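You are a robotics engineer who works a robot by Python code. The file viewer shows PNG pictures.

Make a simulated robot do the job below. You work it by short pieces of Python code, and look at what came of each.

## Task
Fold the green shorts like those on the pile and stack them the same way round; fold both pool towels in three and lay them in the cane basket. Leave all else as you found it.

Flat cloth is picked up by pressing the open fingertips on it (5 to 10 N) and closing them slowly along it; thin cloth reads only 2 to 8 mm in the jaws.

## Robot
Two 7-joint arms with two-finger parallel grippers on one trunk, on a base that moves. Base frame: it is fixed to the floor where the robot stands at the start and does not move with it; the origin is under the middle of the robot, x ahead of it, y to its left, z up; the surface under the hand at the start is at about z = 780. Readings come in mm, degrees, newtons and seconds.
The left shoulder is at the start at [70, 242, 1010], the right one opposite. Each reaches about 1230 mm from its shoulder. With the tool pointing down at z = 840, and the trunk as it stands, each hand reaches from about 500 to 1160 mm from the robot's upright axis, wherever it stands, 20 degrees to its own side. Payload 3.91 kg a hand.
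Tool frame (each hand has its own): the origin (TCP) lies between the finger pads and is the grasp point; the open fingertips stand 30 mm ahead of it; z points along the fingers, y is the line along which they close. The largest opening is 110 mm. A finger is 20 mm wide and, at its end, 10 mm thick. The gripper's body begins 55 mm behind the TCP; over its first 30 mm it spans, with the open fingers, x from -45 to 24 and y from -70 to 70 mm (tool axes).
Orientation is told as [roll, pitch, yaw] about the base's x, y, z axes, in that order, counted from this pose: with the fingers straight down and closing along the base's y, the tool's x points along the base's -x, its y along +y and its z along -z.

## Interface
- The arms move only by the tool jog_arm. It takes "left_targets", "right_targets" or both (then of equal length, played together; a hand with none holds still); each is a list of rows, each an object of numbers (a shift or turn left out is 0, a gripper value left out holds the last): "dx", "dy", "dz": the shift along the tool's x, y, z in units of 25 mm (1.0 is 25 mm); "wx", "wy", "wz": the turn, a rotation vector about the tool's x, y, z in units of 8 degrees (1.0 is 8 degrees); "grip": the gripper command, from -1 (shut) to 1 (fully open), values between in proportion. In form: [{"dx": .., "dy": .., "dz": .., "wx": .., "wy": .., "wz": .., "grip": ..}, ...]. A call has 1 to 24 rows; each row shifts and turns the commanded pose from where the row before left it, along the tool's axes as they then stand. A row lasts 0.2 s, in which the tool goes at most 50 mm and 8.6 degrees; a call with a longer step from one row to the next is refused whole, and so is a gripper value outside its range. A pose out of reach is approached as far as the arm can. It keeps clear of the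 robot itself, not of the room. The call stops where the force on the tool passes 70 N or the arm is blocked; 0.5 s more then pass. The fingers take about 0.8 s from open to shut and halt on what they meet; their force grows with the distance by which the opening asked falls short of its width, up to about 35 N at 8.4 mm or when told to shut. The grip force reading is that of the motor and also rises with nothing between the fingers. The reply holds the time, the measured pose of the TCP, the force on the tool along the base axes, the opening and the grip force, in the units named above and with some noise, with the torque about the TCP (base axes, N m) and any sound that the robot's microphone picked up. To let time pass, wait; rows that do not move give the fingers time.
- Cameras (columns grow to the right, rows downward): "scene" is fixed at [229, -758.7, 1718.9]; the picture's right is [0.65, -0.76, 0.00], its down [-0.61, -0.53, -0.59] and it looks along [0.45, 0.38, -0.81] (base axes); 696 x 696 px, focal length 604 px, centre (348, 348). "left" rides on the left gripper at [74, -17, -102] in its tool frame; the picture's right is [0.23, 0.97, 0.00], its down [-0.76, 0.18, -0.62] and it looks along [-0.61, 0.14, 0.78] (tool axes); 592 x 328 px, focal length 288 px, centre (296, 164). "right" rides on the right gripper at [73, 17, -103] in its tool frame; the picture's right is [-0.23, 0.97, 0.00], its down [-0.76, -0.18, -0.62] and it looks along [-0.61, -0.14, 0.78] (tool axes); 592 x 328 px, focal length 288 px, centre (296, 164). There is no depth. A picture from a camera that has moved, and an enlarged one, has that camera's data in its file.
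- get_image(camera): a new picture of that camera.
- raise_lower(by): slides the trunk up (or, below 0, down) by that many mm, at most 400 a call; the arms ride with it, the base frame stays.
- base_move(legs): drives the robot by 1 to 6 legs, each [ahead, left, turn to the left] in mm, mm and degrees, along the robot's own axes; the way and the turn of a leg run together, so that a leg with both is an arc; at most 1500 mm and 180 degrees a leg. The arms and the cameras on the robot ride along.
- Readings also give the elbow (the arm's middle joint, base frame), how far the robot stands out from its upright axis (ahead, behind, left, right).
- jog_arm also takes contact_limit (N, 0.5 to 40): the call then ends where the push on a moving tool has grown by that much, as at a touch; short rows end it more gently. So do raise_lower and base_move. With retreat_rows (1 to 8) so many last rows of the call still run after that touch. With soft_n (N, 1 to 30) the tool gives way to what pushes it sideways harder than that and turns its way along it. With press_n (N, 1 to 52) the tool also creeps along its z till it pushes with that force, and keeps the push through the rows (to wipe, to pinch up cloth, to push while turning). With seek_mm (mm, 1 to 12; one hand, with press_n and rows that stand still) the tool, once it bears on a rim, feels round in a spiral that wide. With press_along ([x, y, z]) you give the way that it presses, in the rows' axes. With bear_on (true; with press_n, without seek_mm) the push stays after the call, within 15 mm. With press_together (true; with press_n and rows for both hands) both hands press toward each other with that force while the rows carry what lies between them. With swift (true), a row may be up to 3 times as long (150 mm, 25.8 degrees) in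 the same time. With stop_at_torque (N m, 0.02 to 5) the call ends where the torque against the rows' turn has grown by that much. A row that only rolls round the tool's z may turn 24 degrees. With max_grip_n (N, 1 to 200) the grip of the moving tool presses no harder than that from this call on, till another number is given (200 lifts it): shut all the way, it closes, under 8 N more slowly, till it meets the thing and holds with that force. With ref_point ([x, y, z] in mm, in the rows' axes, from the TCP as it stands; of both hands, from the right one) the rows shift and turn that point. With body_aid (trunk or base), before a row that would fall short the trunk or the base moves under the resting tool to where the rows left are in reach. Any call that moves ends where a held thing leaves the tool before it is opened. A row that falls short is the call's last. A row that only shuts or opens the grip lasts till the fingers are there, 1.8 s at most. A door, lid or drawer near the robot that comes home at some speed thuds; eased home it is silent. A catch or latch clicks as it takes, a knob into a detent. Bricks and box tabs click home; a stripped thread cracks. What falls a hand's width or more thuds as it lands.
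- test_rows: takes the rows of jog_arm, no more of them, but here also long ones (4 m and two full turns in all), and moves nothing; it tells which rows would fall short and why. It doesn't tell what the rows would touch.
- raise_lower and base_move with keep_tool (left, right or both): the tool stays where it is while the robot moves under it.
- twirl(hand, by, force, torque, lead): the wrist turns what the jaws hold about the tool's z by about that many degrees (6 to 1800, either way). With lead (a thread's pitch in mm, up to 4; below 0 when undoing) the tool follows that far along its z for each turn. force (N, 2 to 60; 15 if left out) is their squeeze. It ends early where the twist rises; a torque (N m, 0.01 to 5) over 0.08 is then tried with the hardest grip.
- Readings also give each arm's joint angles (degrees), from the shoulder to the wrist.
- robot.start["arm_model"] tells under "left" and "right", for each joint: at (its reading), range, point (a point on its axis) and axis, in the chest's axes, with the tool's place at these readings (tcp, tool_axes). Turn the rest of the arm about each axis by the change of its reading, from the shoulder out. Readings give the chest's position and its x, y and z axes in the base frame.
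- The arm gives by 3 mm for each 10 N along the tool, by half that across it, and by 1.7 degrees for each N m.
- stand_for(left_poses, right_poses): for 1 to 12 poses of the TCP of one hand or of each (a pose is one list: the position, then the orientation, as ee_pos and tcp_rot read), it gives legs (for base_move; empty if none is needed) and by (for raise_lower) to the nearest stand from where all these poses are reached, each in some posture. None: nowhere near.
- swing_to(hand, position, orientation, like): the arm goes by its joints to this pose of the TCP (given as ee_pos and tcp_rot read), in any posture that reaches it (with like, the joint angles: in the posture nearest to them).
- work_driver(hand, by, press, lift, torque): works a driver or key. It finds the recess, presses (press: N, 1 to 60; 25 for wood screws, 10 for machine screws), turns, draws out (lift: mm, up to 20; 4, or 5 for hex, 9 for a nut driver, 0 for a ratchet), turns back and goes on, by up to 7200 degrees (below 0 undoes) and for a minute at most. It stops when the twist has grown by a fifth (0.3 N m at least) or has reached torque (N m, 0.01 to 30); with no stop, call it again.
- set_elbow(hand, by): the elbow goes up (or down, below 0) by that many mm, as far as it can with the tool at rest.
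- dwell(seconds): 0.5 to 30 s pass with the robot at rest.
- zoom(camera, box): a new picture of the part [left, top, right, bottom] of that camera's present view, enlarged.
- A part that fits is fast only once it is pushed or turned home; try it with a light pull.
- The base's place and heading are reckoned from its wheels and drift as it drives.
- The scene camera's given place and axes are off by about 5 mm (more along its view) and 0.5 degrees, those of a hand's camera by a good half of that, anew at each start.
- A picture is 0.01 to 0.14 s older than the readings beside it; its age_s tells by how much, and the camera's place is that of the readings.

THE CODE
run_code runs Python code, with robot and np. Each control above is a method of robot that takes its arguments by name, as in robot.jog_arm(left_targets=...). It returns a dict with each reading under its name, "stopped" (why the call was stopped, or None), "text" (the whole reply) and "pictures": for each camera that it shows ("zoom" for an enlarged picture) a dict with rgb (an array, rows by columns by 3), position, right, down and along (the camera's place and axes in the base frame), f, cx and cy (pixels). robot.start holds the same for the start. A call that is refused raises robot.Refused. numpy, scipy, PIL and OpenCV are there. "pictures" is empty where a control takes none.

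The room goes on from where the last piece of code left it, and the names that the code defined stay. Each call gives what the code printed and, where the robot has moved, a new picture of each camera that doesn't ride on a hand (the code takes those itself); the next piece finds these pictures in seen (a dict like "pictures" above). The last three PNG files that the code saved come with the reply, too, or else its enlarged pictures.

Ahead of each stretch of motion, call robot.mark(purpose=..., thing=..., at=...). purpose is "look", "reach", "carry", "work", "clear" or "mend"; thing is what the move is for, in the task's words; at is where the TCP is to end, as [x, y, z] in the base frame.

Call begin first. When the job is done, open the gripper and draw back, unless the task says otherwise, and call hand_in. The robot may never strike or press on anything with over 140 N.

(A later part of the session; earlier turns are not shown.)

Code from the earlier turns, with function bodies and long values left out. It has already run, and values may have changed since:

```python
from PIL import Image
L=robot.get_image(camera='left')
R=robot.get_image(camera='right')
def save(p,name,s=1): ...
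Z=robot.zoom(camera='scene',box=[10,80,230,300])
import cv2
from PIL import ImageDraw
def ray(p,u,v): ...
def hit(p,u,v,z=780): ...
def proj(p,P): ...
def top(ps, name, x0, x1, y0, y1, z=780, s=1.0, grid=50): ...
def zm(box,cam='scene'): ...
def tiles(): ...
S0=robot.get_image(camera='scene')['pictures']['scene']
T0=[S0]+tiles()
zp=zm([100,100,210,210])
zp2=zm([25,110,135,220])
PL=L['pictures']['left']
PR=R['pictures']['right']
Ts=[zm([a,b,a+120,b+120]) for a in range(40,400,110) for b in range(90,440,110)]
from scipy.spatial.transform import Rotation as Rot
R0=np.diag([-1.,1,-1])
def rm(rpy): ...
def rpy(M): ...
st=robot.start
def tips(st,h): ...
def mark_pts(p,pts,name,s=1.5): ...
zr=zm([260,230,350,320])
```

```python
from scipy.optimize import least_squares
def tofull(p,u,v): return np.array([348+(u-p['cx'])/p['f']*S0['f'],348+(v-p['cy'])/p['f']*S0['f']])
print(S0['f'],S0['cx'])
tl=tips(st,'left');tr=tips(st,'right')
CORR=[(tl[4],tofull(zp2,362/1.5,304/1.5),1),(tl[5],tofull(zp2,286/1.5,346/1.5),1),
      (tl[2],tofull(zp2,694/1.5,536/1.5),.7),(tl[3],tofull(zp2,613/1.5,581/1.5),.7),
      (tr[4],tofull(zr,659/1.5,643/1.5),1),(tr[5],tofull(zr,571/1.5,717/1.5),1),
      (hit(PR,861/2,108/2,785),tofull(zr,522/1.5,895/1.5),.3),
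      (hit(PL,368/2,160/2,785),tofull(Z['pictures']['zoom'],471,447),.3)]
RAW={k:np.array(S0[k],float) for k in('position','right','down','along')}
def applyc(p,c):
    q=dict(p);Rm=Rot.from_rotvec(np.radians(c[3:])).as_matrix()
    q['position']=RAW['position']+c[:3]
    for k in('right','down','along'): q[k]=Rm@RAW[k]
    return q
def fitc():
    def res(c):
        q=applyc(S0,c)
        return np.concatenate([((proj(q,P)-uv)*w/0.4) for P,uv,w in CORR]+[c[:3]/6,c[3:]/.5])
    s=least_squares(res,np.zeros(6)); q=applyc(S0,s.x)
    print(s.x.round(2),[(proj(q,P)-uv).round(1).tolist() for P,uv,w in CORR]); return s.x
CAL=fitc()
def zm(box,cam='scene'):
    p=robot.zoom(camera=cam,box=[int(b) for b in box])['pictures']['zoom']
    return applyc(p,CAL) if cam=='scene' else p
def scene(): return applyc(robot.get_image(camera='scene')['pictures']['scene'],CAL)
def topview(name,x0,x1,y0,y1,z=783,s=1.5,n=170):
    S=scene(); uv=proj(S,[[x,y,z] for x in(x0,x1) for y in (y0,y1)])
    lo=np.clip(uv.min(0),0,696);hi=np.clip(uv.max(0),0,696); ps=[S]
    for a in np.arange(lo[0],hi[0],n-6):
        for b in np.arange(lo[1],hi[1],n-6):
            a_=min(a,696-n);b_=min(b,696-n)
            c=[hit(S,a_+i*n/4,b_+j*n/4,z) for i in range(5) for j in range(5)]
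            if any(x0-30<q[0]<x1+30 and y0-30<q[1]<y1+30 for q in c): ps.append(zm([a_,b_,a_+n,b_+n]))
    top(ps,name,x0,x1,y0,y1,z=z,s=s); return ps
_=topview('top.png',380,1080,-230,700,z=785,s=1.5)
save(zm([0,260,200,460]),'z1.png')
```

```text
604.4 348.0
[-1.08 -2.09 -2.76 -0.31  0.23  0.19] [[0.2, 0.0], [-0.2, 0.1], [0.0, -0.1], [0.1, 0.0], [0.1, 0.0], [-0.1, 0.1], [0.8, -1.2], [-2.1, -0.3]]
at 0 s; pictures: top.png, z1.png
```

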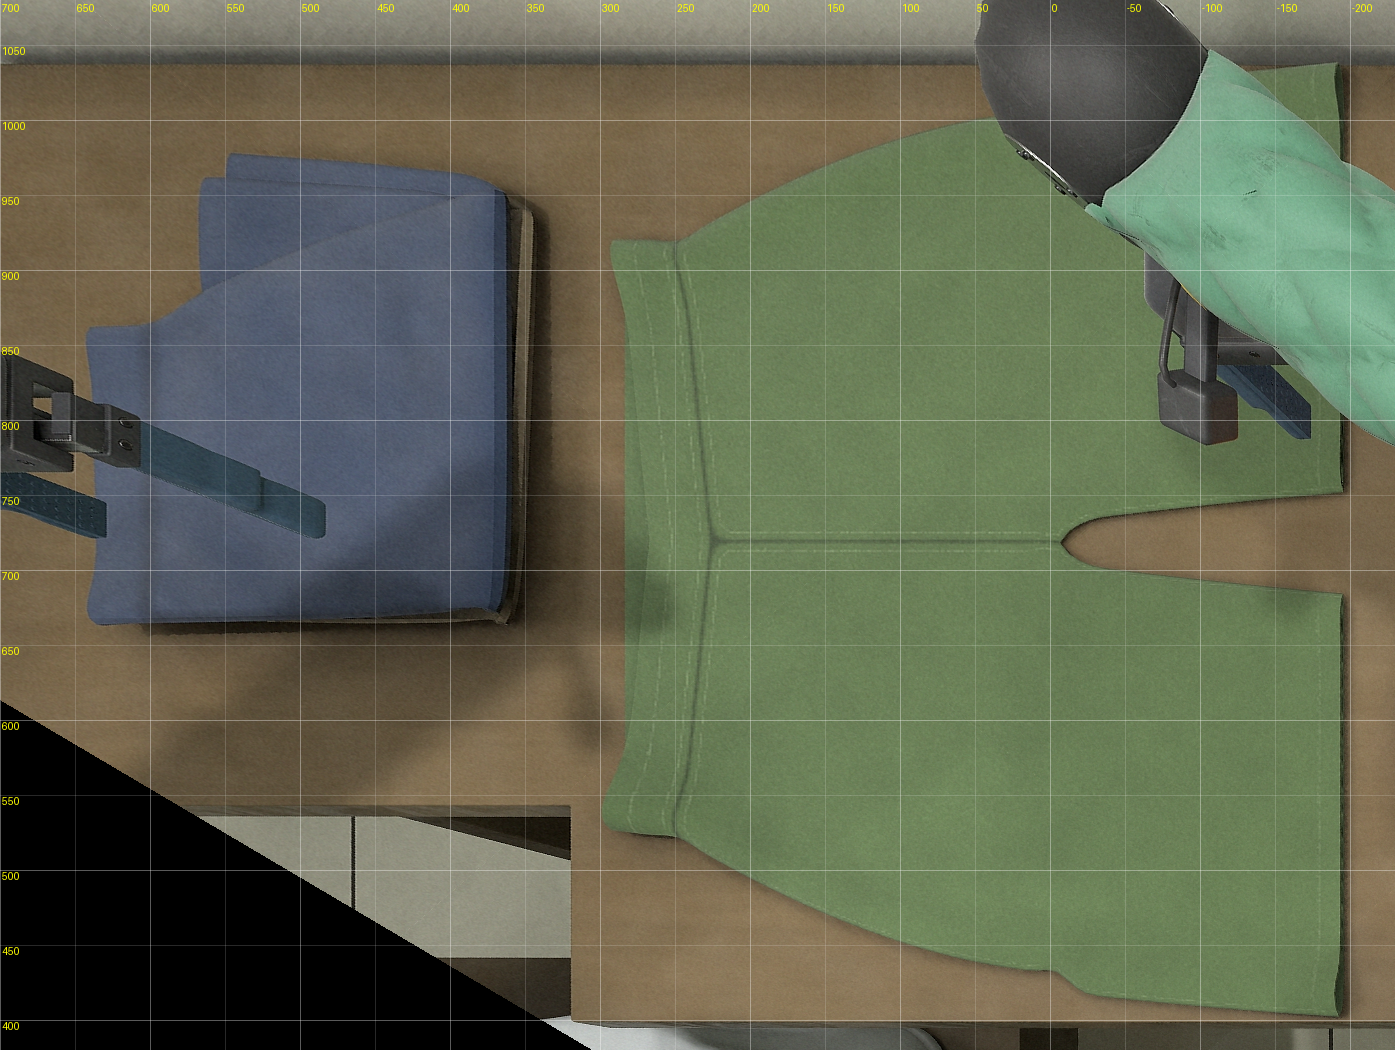

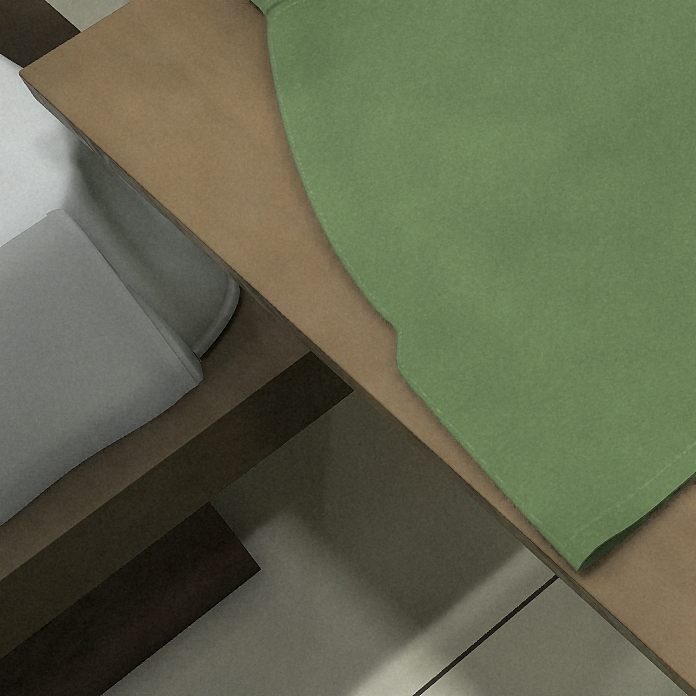

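```python
from scipy.interpolate import PchipInterpolator, CubicSpline
from scipy.spatial.transform import Slerp
S=scene()
zw=zm([580,540,696,656]); save(zw,'z1.png')
zc=applyc(zp2,CAL)
print('body corners',hit(zc,383/1.5,233/1.5,1032.5)-[645,331.2,0],hit(zc,574/1.5,131/1.5,1032.5)-[645,331.2,0])
ST=dict(robot.start)
def upd(r):
    for k,v in r.items():
        if k not in('pictures',): ST[k]=v
    return r
def pose(h): return np.array(ST[h+'_ee_pos'],float),rm(ST[h+'_tcp_rot'])
def tip(h): p,M=pose(h); return p+30*M[:,2]
def g(w): return float(np.clip(w/55-1,-1,1))
def tcp(t,r): return np.asarray(t,float)-30*rm(r)[:,2]
def show():
    print('t',ST['clock'],'stopped',ST.get('stopped'))
    for h in('left','right'):
        print(h,'tip',tip(h).round(1),'rot',ST[h+'_tcp_rot'],'F',ST[h+'_contact_force'],'w',ST[h+'_width'],'gf',ST[h+'_grasp_force'],'q',ST[h+'_joint angles'],'el',ST[h+'_elbow'])
def curve(h,keys,times=None,start=None):
    # keys: (tip, rpy[, width]); returns function s->(tcp,M,width)
    p,M=pose(h) if start is None else start
    P=[p+30*M[:,2]]+[np.asarray(k[0],float) for k in keys]; Ms=[M]+[rm(k[1]) for k in keys]
    if times is None:
        d=[max(np.linalg.norm(P[i+1]-P[i])/45,np.degrees(Rot.from_matrix(Ms[i].T@Ms[i+1]).magnitude())/8,1e-3) for i in range(len(keys))]
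        t=np.r_[0,np.cumsum(d)];t/=t[-1]
    else: t=np.r_[0,times]/times[-1]
    fp=PchipInterpolator(t,np.array(P)); fr=Slerp(t,Rot.from_matrix(np.array(Ms)))
    W=[k[2] if len(k)>2 else None for k in keys]
    def f(s):
        s=min(max(s,0),1);Mx=fr(s).as_matrix();i=min(max(np.searchsorted(t,s)-1,0),len(keys)-1)
        return fp(s)-30*Mx[:,2],Mx,W[i]
    return f
def torows(p,M,seq):
    rows=[]
    for q,N,w in seq:
        d=M.T@(q-p)/25;a=np.degrees(Rot.from_matrix(M.T@N).as_rotvec())/8
        r=dict(zip(('dx','dy','dz','wx','wy','wz'),[float(x) for x in np.r_[d,a]]))
        if w is not None:r['grip']=g(w)
        rows.append(r);p,M=q,N
    return rows
def ease(n,e=.6):
    u=np.arange(1,n+1)/n; return (1-e)*u+e*(1-np.cos(np.pi*u))/2
def plan(left=None,right=None,times=None,v=48,wv=8.4,nmin=2,e=.5,starts={}):
    fs={h:curve(h,k,times,starts.get(h)) for h,k in(('left',left),('right',right)) if k}
    for n in range(nmin,200):
        out={h:torows(*(starts.get(h) or pose(h)),[f(s) for s in ease(n,e)]) for h,f in fs.items()}
        if all(25*np.linalg.norm([r['dx'],r['dy'],r['dz']])<=v and 8*np.linalg.norm([r['wx'],r['wy'],r['wz']])<=wv for rs in out.values() for r in rs): return out
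def run(out,**kw):
    n=len(next(iter(out.values())));k=int(np.ceil(n/24));c=int(np.ceil(n/k))
    for i in range(0,n,c):
        r=upd(robot.jog_arm(**{h+'_targets':rs[i:i+c] for h,rs in out.items()},**kw))
        if r['stopped']: print('STOP',r['stopped']);break
    return r
def test(out):
    n=len(next(iter(out.values())));k=int(np.ceil(n/24))
    o={}
    for h,rs in out.items():
        p,M=pose(h);seq=[];p1,M1=p,M
        for i,r in enumerate(rs):
            p1=p1+M1@(25*np.array([r.get(a,0) for a in('dx','dy','dz')]));M1=M1@Rot.from_rotvec(np.radians(8*np.array([r.get(a,0) for a in('wx','wy','wz')]))).as_matrix()
            if (n-1-i)%k==0: seq.append((p1,M1,None))
        o[h+'_targets']=torows(p,M,seq)
    print(n,'rows:',robot.test_rows(**o)['text'])
def P6(t,r): return [float(x) for x in np.r_[tcp(t,r),r]]
test(plan(left=[((534,258,790),(0,0,0))],right=[((520,-170,860),(0,0,0)),((416,-160,790),(0,0,0))]))
print(robot.stand_for(left_poses=[P6((534,258,783),(0,0,0)),P6((890,240,795),(0,10,0))],right_poses=[P6((416,-160,783),(0,0,0)),P6((1000,-140,795),(0,-12,0))])['text'])
print(robot.stand_for(left_poses=[P6((985,28,783),(0,-15,0)),P6((925,560,1080),(0,-15,0)),P6((925,340,830),(0,-15,0))],right_poses=[P6((735,28,783),(0,0,0)),P6((675,560,1080),(0,0,0)),P6((675,340,830),(0,0,0))])['text'])
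```

```text
body corners [ -21.78181262  -55.12308928 1032.5       ] [  22.53158716  -55.02043304 1032.5       ]
10 rows: right hand would fall short: row 9, 10 (row 9: joint 4 at its end (1 is at the shoulder); short by 26.0 mm and 0.0 degrees; the last pose is in reach with the trunk moved by -200.0 mm; with body_aid the robot looks for a place from which the rows are in reach)
legs: [[150.0, -75.0, 0.0]]
by: 300.0
legs: [[225.0, 150.0, 0.0]]
by: 0.0
at 0 s; pictures: scene, z1.png
```

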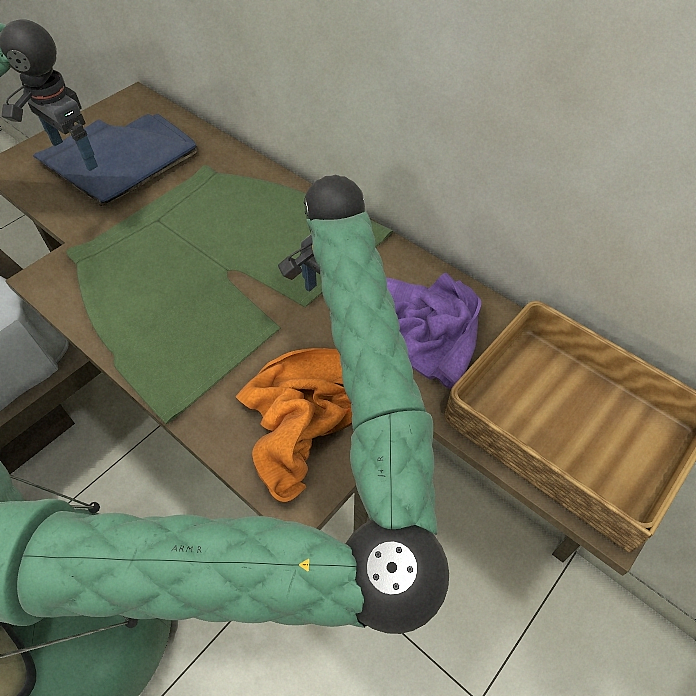

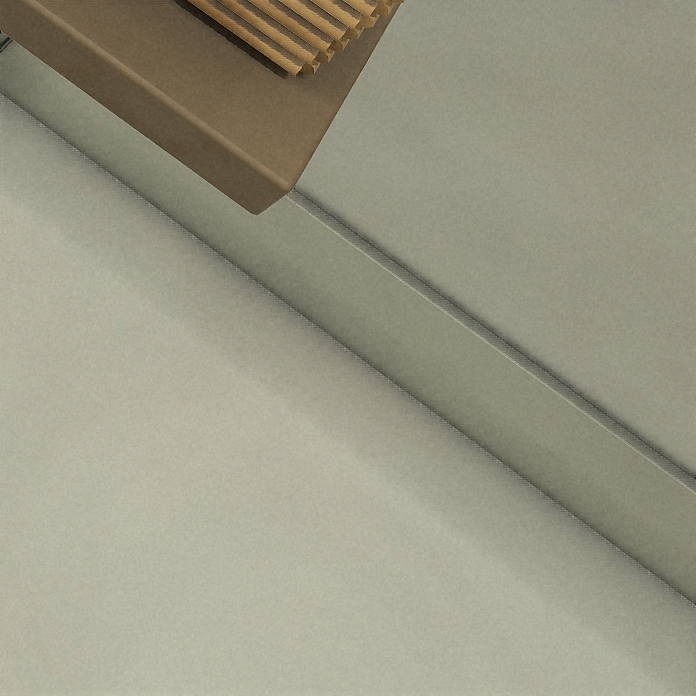

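```python
a=hit(zw,0,95,0);b=hit(zw,696,603,0);print('skirting foot',a,b)
o,d=ray(zw,696,492);t=(b[0]-o[0])/d[0];P=o+t*d;print(P,'wall',hit(zw,696,478,P[2]))
zb=zm([0,260,200,460]);print('bed leg',hit(zb,260,570,0),hit(zb,105,696,0))
AM=robot.start['arm_model']
def fk(h,q):
    m=AM[h];T=np.eye(4);pts=[]
    for i in range(7):
        ax=np.array(m['axis'][i]);pt=np.array(m['point'][i])
        pts.append(T[:3,:3]@pt+T[:3,3])
        Ri=Rot.from_rotvec(ax/np.linalg.norm(ax)*np.radians(q[i]-m['at'][i])).as_matrix();A=np.eye(4);A[:3,:3]=Ri;A[:3,3]=pt-Ri@pt;T=T@A
    return T[:3,:3]@np.array(m['tcp'])+T[:3,3],T[:3,:3]@np.array(m['tool_axes']).T,np.array(pts)
def ik(h,t,r,q0=None,chest=None,yaw=None):
    c=np.array(ST['chest position'] if chest is None else chest,float)
    C=np.array(ST['chest axes']).T if yaw is None else Rot.from_euler('z',yaw,degrees=True).as_matrix()
    p=C.T@(tcp(t,r)-c);M=C.T@rm(r);rg=np.array(AM[h]['range']);q0=np.clip(np.array(ST[h+'_joint angles'] if q0 is None else q0,float),rg[:,0]+.1,rg[:,1]-.1)
    def res(q):
        a,b,_=fk(h,q);return np.r_[a-p,300*Rot.from_matrix(b@M.T).as_rotvec(),.02*(q-q0)]
    s=least_squares(res,q0,bounds=(rg[:,0],rg[:,1]));pts=fk(h,s.x)[2]@C.T+c
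    return s.x,np.linalg.norm(s.fun[:6]),pts
def chk(h,lst,**kw):
    q=None
    for t,r in lst:
        q,e,pts=ik(h,t,r,q,**kw);print(h,t,r,'err %.1f'%e,q.round(),'elbow',pts[3].round())
ch=[8.5,0,1210]
chk('right',[((416,-160,783),(0,0,0)),((720,-140,1080),(0,-10,0)),((1000,-140,795),(0,-12,0)),((735,28,783),(0,0,0)),((675,400,1100),(0,0,0)),((675,620,1060),(0,0,0)),((675,340,830),(0,0,0))],chest=ch)
chk('left',[((534,258,783),(0,0,0)),((890,240,795),(0,10,0)),((985,28,783),(0,-15,0)),((925,620,1060),(0,-15,0)),((925,340,830),(0,-15,0))],chest=ch)
```

```text
skirting foot [1043.3672236 -918.3444965    0.       ] [ 1044.99930772 -1251.31572908     0.        ]
[ 1044.99930772 -1209.53549207    86.74721881] wall [ 1050.30589472 -1207.35319161    86.74721881]
bed leg [359.33727796 507.56582083   0.        ] [196.02530829 503.67142666   0.        ]
right (416, -160, 783) (0, 0, 0) err 0.0 [  68.   53.  -99.  142. -120.   84.  -89.] elbow [ 393. -655. 1072.]
right (720, -140, 1080) (0, -10, 0) err 0.0 [  90.   44.  -81.  114.  -95.   95. -110.] elbow [ 483. -593. 1220.]
right (1000, -140, 795) (0, -12, 0) err 0.0 [  77.   25.  -89.   66. -107.   72. -136.] elbow [ 562. -439. 1096.]
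right (735, 28, 783) (0, 0, 0) err 0.0 [  74.   25.  -92.   97. -105.   83. -107.] elbow [ 558. -435. 1073.]
right (675, 400, 1100) (0, 0, 0) err 0.0 [ 92. -13. -80.  71. -91.  99. -96.] elbow [ 588.  -86. 1238.]
right (675, 620, 1060) (0, 0, 0) err 109.4 [ 96. -23. -90.  60. -85.  80. -97.] elbow [ 550.    3. 1263.]
right (675, 340, 830) (0, 0, 0) err 0.0 [  87.   -7. -104.   78.  -91.   76.  -94.] elbow [ 601. -140. 1170.]
left (534, 258, 783) (0, 0, 0) err 0.0 [  81.   61. -108.  130.   70.  -74.   72.] elbow [ 355.  700. 1156.]
left (890, 240, 795) (0, 10, 0) err 0.0 [ 81.  35. -97.  73.  92. -84.  38.] elbow [ 530.  518. 1131.]
left (985, 28, 783) (0, -15, 0) err 0.0 [ 80.  18. -98.  67.  73. -67.  54.] elbow [ 587.  374. 1116.]
left (925, 620, 1060) (0, -15, 0) err 0.0 [ 93.  60. -88.  72.  87. -80.  13.] elbow [ 374.  690. 1230.]
left (925, 340, 830) (0, -15, 0) err 0.0 [ 80.  47. -93.  84.  74. -68.  41.] elbow [ 460.  612. 1140.]
at 0 s; pictures: 052_zoom.png
```

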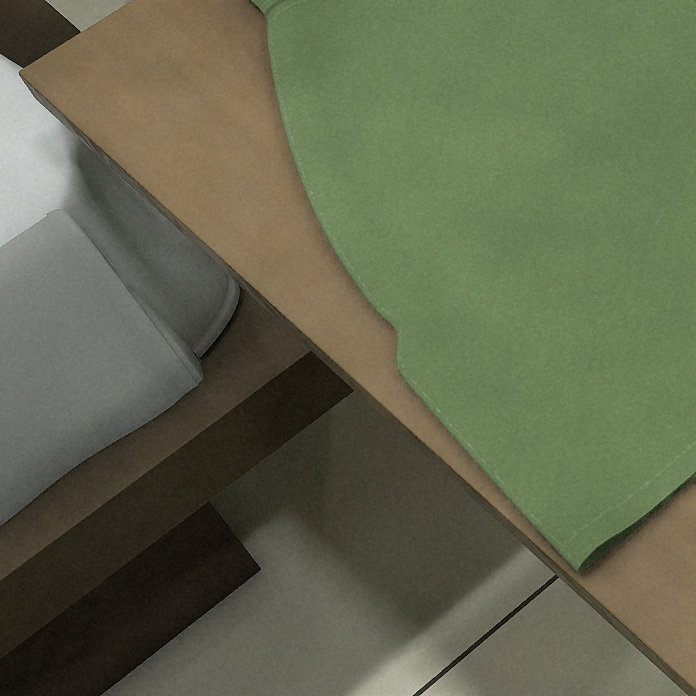

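```python
robot.mark(purpose='reach',thing='green shorts',at=[416,-158,830])
upd(robot.raise_lower(by=230,keep_tool='both'));show()
o=plan(left=[((570,280,870),(0,0,0),46),((537,259,802),(0,0,0),46)],right=[((500,-180,875),(0,0,0),46),((416,-158,802),(0,0,0),46)],times=[.65,1])
test(o)
```

```text
t 4.1 stopped None
left tip [644.6 331.5 947.4] rot [0.0, 0.1, 0.0] F [0.3, 0.0, -0.1] w 110.2 gf 0.0 q [94.5, 65.4, -103.0, 121.3, 86.6, -81.2, 56.0] el [328.0, 719.0, 1250.0]
right tip [ 722.6 -307.   908.1] rot [-0.2, 0.2, 0.0] F [0.0, 0.1, 0.1] w 110.2 gf 0.0 q [83.7, 57.8, -93.6, 110.4, -96.7, 82.8, -126.9] el [387.0, -680.0, 1201.0]
11 rows: every row is in reach
at 4 s; pictures: scene
```

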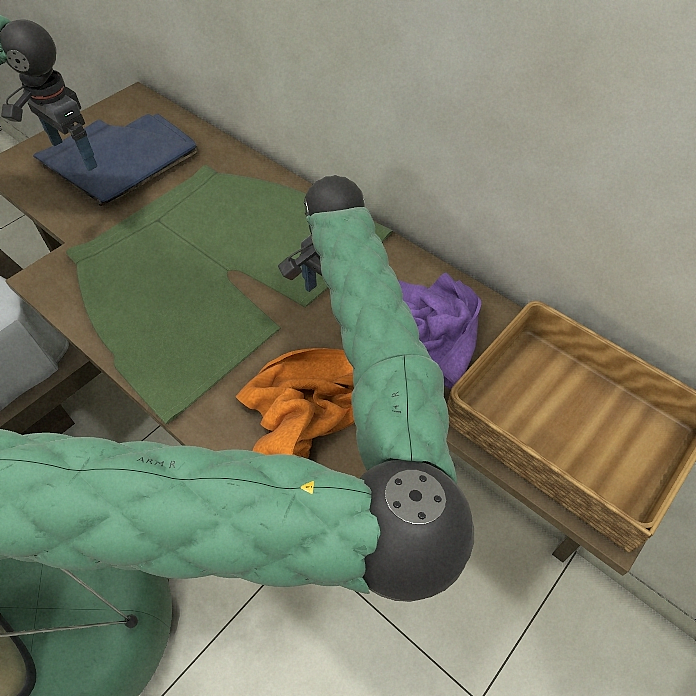

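```python
run(o);show()
def cam(h): return robot.get_image(camera=h)['pictures'][h]
def hands(name='h.png',s=1.6):
    ps=[cam('left'),cam('right')]
    ims=[Image.fromarray(np.asarray(p['rgb']).astype(np.uint8)).rotate(180).resize((int(592*s),int(328*s)),Image.LANCZOS) for p in ps]
    im=Image.new('RGB',(ims[0].width,ims[0].height*2));im.paste(ims[0],(0,0));im.paste(ims[1],(0,ims[0].height));im.save(name);return ps
pl,pr=hands()
top(pl,'tl.png',470,620,180,340,z=784,s=4,grid=10);top(pr,'tr.png',360,510,-240,-80,z=784,s=4,grid=10)
```

```text
t 7.4 stopped None
left tip [536.2 258.3 803.8] rot [-0.1, 0.2, 0.0] F [0.1, 0.2, -0.1] w 46.4 gf 0.0 q [81.7, 61.3, -108.9, 130.3, 69.2, -73.0, 72.8] el [356.0, 700.0, 1187.0]
right tip [ 415.8 -158.2  803.3] rot [0.0, -0.1, 0.0] F [-0.1, 0.0, 0.1] w 45.7 gf 0.0 q [70.1, 52.9, -103.3, 142.3, -121.3, 82.5, -87.0] el [401.0, -652.0, 1111.0]
at 7 s; pictures: scene, h.png, tl.png, tr.png
```

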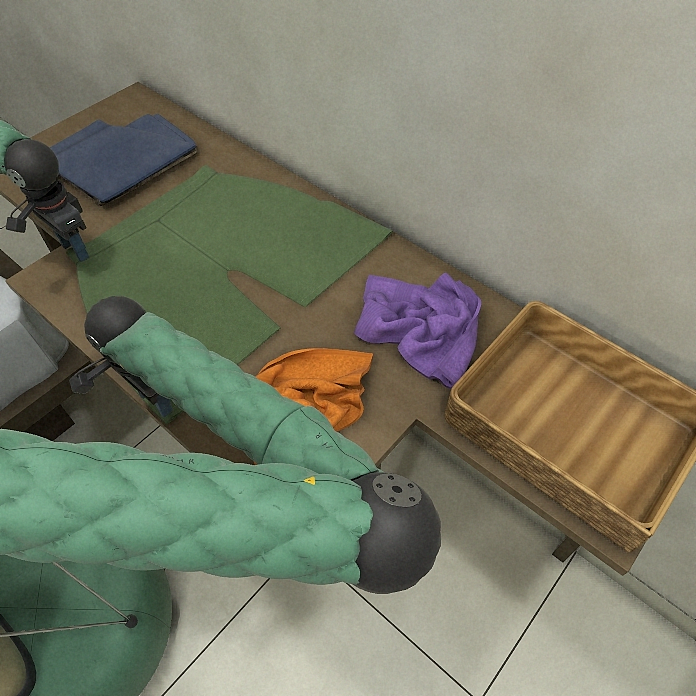

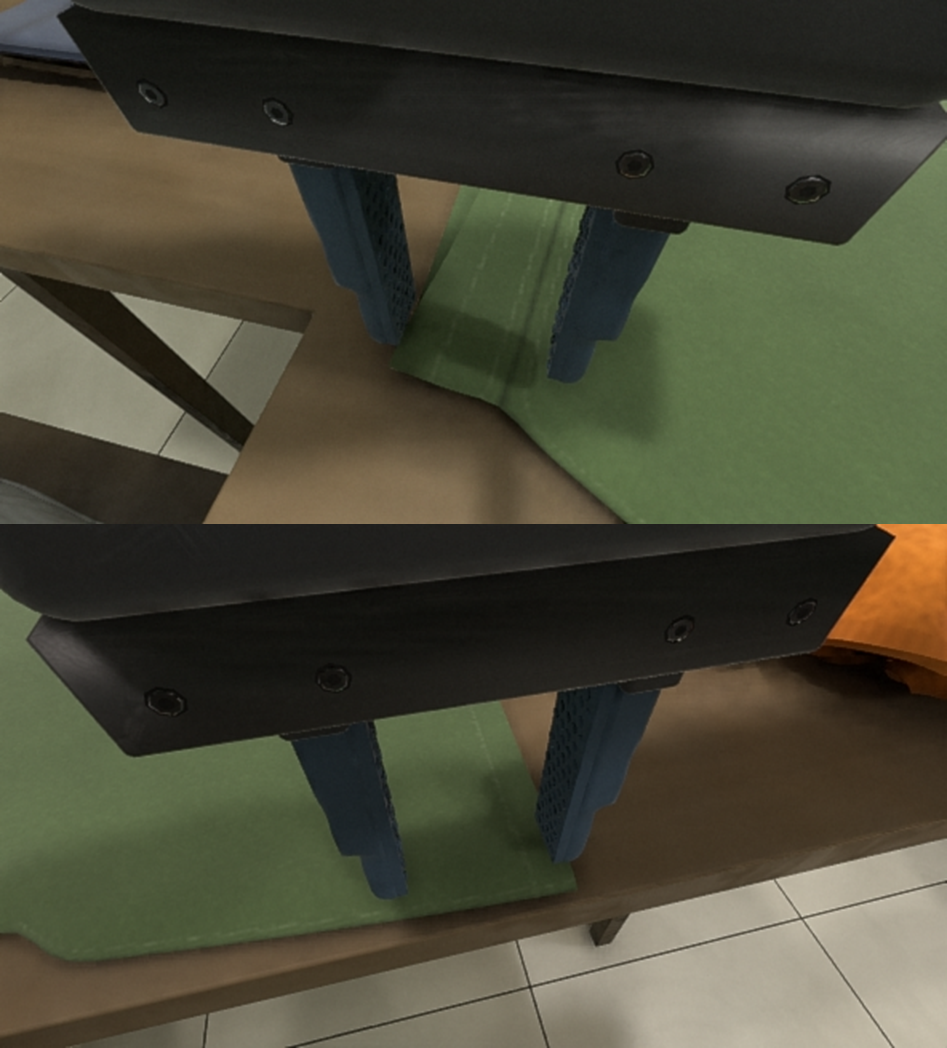

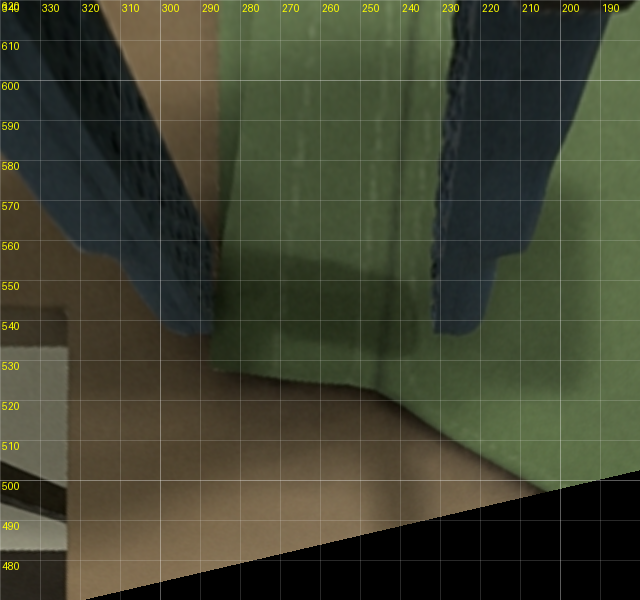

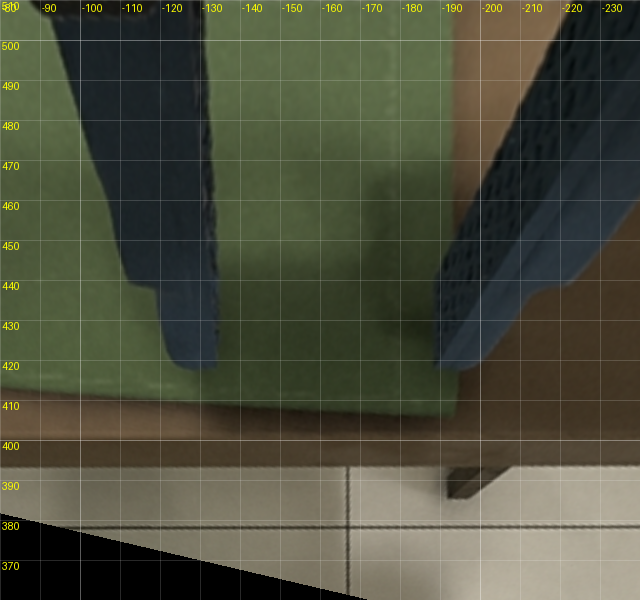

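```python
zpur0=zm([345,260,495,410]); save(zpur0,'z1.png',1.5)
zor0=zm([240,320,390,470]); save(zor0,'z2.png',1.5)
robot.mark(purpose='reach',thing='green shorts',at=[419,-158,812])
o=plan(left=[((538,254,796),(0,0,0),46)],right=[((419,-158,796),(0,0,0),46)],nmin=1)
for h in o:o[h]+=[{}]*6
r=run(o,press_n=7);print(r['text']);show()
```

```text
clock: 9.1
left_ee_pos: [538.4, 254.2, 812.8]
left_tcp_rot: [0.3, -0.1, 0.0]
left_contact_force: [-1.3, 0.8, 6.6]
left_mean force: [-0.15, 0.13, 1.2]
left_ft_torque: [0.11, 0.01, 0.01]
left_width: 46.4
left_grasp_force: 0.1
left_joint angles: [79.9, 60.0, -109.3, 128.9, 66.9, -72.1, 73.6]
left_elbow: [364.0, 693.0, 1176.0]
right_ee_pos: [419.0, -158.2, 813.0]
right_tcp_rot: [0.0, -0.2, 0.0]
right_contact_force: [0.3, 0.1, 2.1]
right_mean force: [-0.03, 0.08, 0.46]
right_ft_torque: [-0.01, 0.0, 0.02]
right_width: 45.7
right_grasp_force: 0.0
right_joint angles: [68.6, 52.5, -104.1, 140.6, -123.2, 81.4, -87.7]
right_elbow: [399.0, -650.0, 1101.0]
left joints allow a turn about the tool's z of: [250.0, -100.0]
right joints allow a turn about the tool's z of: [290.0, -100.0]
trunk travel left (down, up): [-685.0, 255.0]
robot x, y, heading: [1.0, 0.0, -0.1]
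stands out: [590.0, 270.0, 780.0, 740.0]
chest position: [8.5, 0.6, 1239.8]
chest axes: [[1.0, 0.0, -0.0069], [0.0, 1.0, -0.0005], [0.0069, 0.0005, 1.0]]
t 9.1 stopped None
left tip [538.5 254.4 782.8] rot [0.3, -0.1, 0.0] F [-1.3, 0.8, 6.6] w 46.4 gf 0.1 q [79.9, 60.0, -109.3, 128.9, 66.9, -72.1, 73.6] el [364.0, 693.0, 1176.0]
right tip [ 419.1 -158.2  783. ] rot [0.0, -0.2, 0.0] F [0.3, 0.1, 2.1] w 45.7 gf 0.0 q [68.6, 52.5, -104.1, 140.6, -123.2, 81.4, -87.7] el [399.0, -650.0, 1101.0]
at 9 s; pictures: scene, z1.png, z2.png
```

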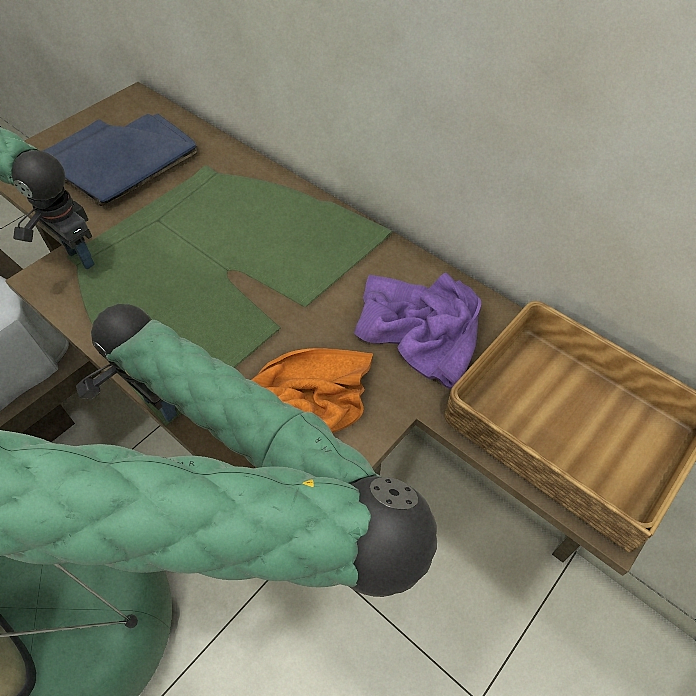

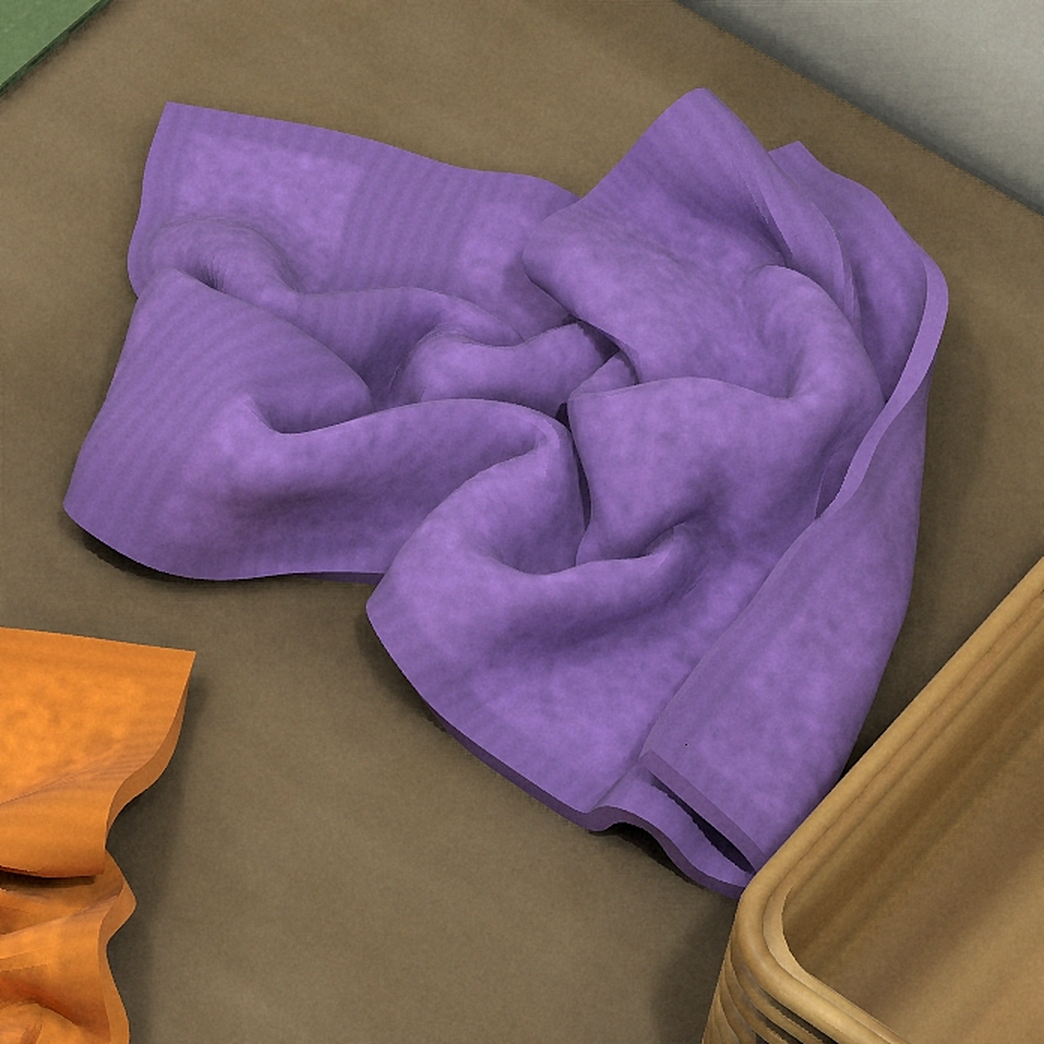

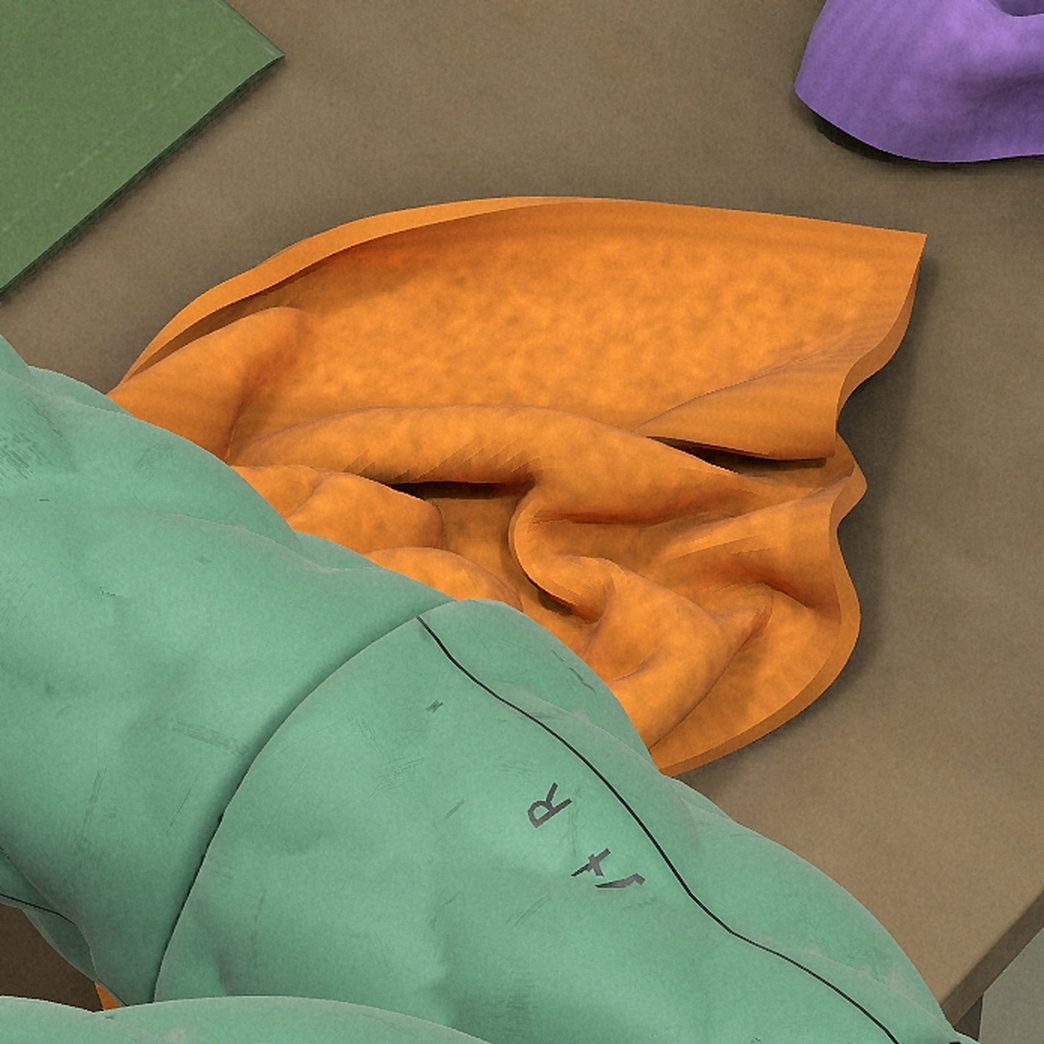

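```python
def pinchrows(w0,dy=0,pre=3,step=5.5,post=2):
    n=int(np.ceil((w0-8)/step));ws=np.linspace(w0,8,n+1)[1:]
    return [{}]*pre+[{'grip':g(w),'dy':dy/25/n} for w in ws]+[{'grip':-1.0,'dz':0.0}]+[{}]*post
robot.mark(purpose='work',thing='green shorts',at=[419,-142,812])
run({'left':pinchrows(46,-16),'right':pinchrows(46,16)},press_n=7);show()
pl,pr=hands()
```

```text
t 16.7 stopped None
left tip [538.7 238.3 783.2] rot [0.1, -0.4, 0.2] F [0.4, -1.1, 6.7] w 7.6 gf 3.8 q [79.3, 58.4, -108.6, 129.0, 66.5, -72.6, 75.5] el [376.0, 685.0, 1170.0]
right tip [ 419.2 -142.   782.5] rot [0.0, 0.1, 0.1] F [0.0, -0.1, 8.2] w 8.3 gf 26.4 q [68.2, 50.3, -103.5, 140.0, -122.8, 82.1, -86.4] el [413.0, -636.0, 1094.0]
at 17 s; pictures: scene, h.png
```

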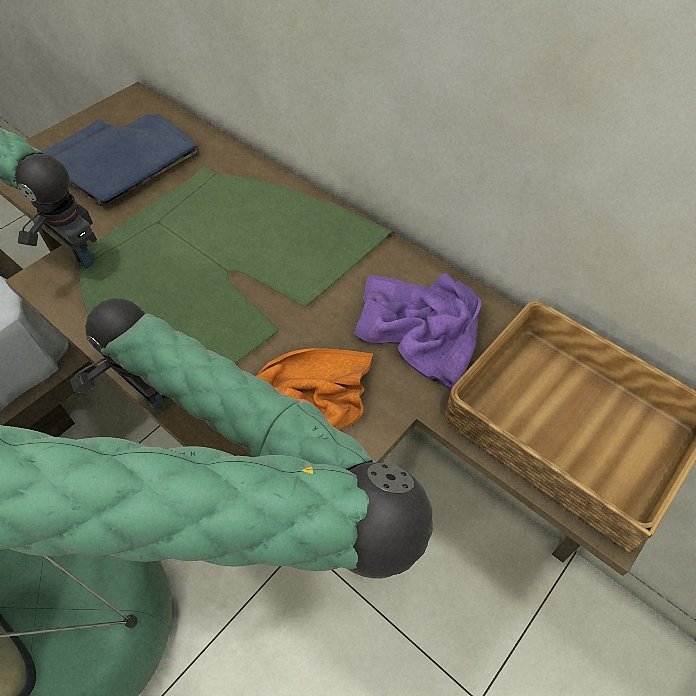

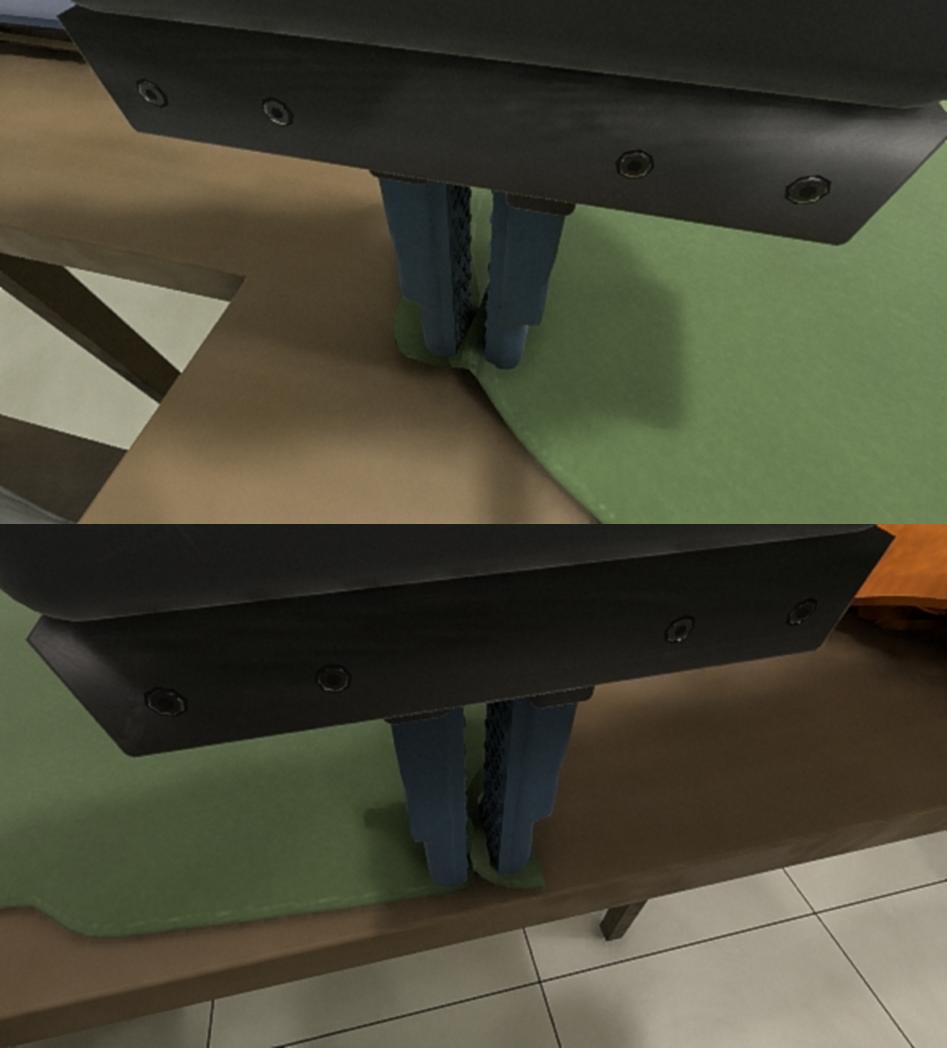

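```python
def hz(h,box=(220,60,370,210),name=None,s=1):
    p=zm(box,h);im=Image.fromarray(np.asarray(p['rgb']).astype(np.uint8)).rotate(180)
    a=np.asarray(im).astype(float);a=(255*(a/255)**.7).astype(np.uint8);im=Image.fromarray(a)
    if s!=1: im=im.resize((int(im.width*s),int(im.height*s)),Image.LANCZOS)
    im.save(name or 'hz_'+h+'.png');return p
hz('left',(230,60,360,190),s=2);hz('right',(230,60,360,190),s=2)
print(robot.get_image(camera='left')['text'])
```

```text
taken
at 17 s; pictures: hz_left.png, hz_right.png
```

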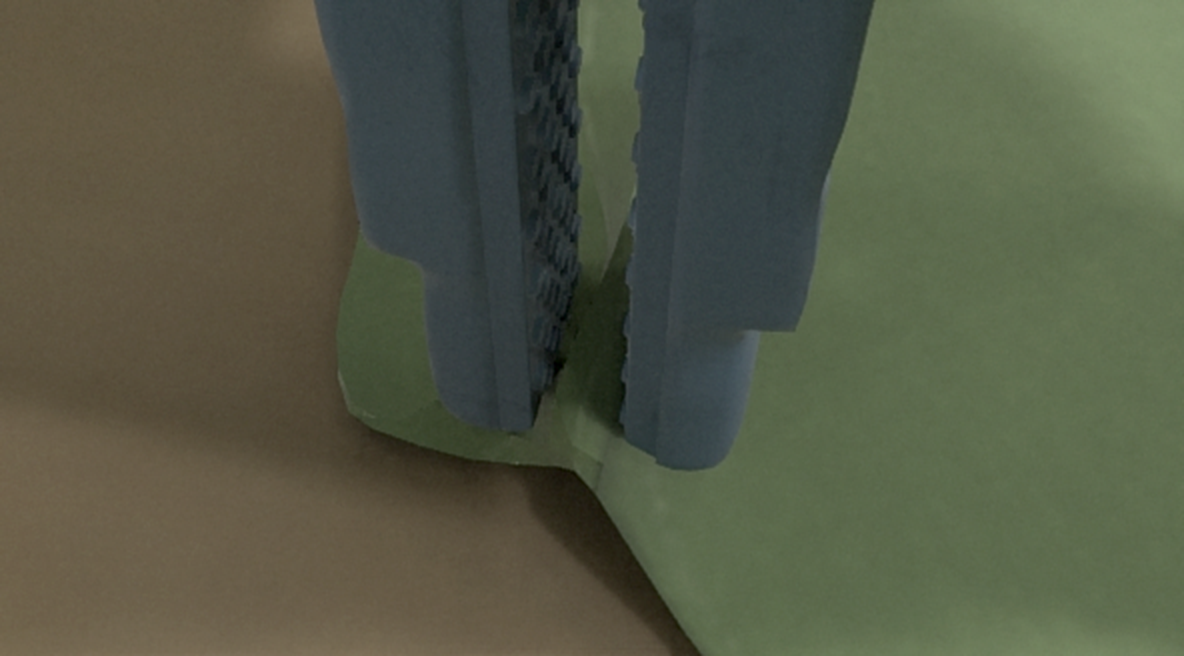

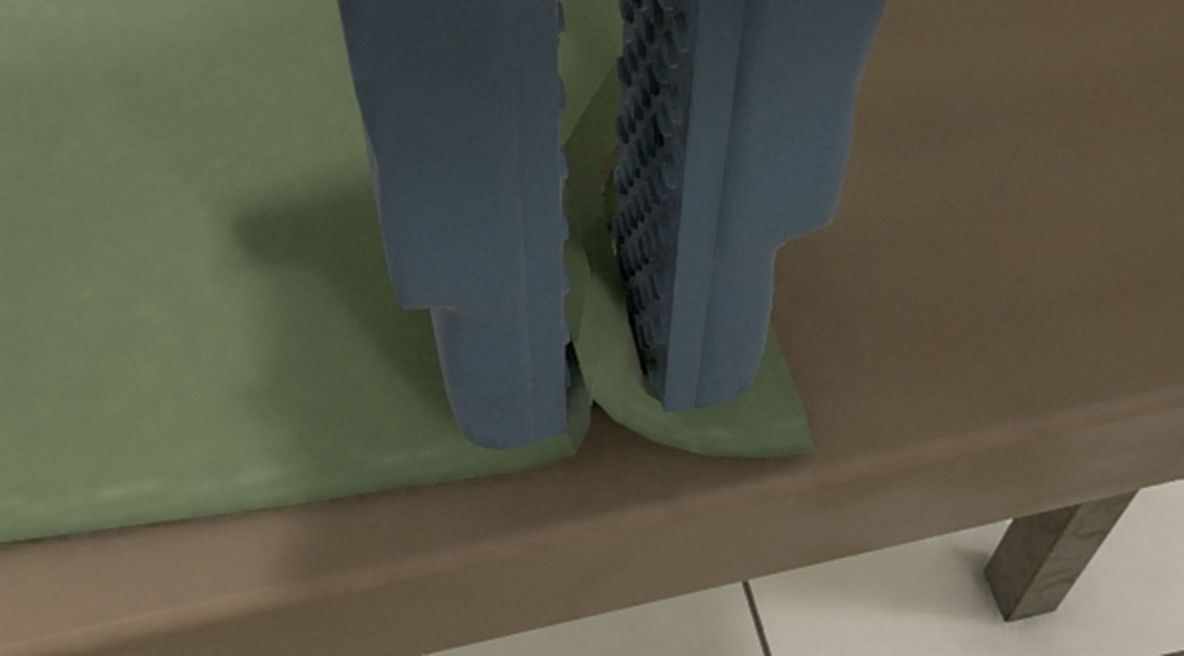

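```python
xc=718.5
def foldpt(x0,y,th,k=.55,z0=783):
    r=xc-x0;c=np.cos(np.radians(th));s=np.sin(np.radians(th))
    rr=r*((1-k)/(abs(c)+s)+k)*(1-.05*s)
    return (xc-rr*c,y,z0+rr*s)
robot.mark(purpose='work',thing='green shorts',at=[600,-142,1010])
ths=[12,30,55]
o=plan(left=[(foldpt(538.7,238.3,t),(0,0,0),0) for t in ths],right=[(foldpt(419.2,-142,t),(0,0,0),0) for t in ths],v=32)
for h in o:o[h]=[{'grip':-1.0}]+o[h]
run(o);show()
pl,pr=hands();save(zm([40,150,300,410]),'z1.png',1.4)
```

```text
t 19.6 stopped None
left tip [632.4 237.4 903.7] rot [0.0, 0.0, -0.1] F [0.0, -0.4, -0.5] w 3.2 gf 29.8 q [88.5, 56.6, -101.6, 122.9, 81.7, -79.5, 67.1] el [398.0, 674.0, 1224.0]
right tip [ 574.  -142.4  986.5] rot [-0.2, 0.1, 0.1] F [-0.1, 0.6, -0.9] w 7.9 gf 25.0 q [85.5, 49.5, -88.6, 130.5, -94.0, 90.4, -99.1] el [448.0, -630.0, 1212.0]
at 21 s; pictures: scene, h.png, z1.png
```

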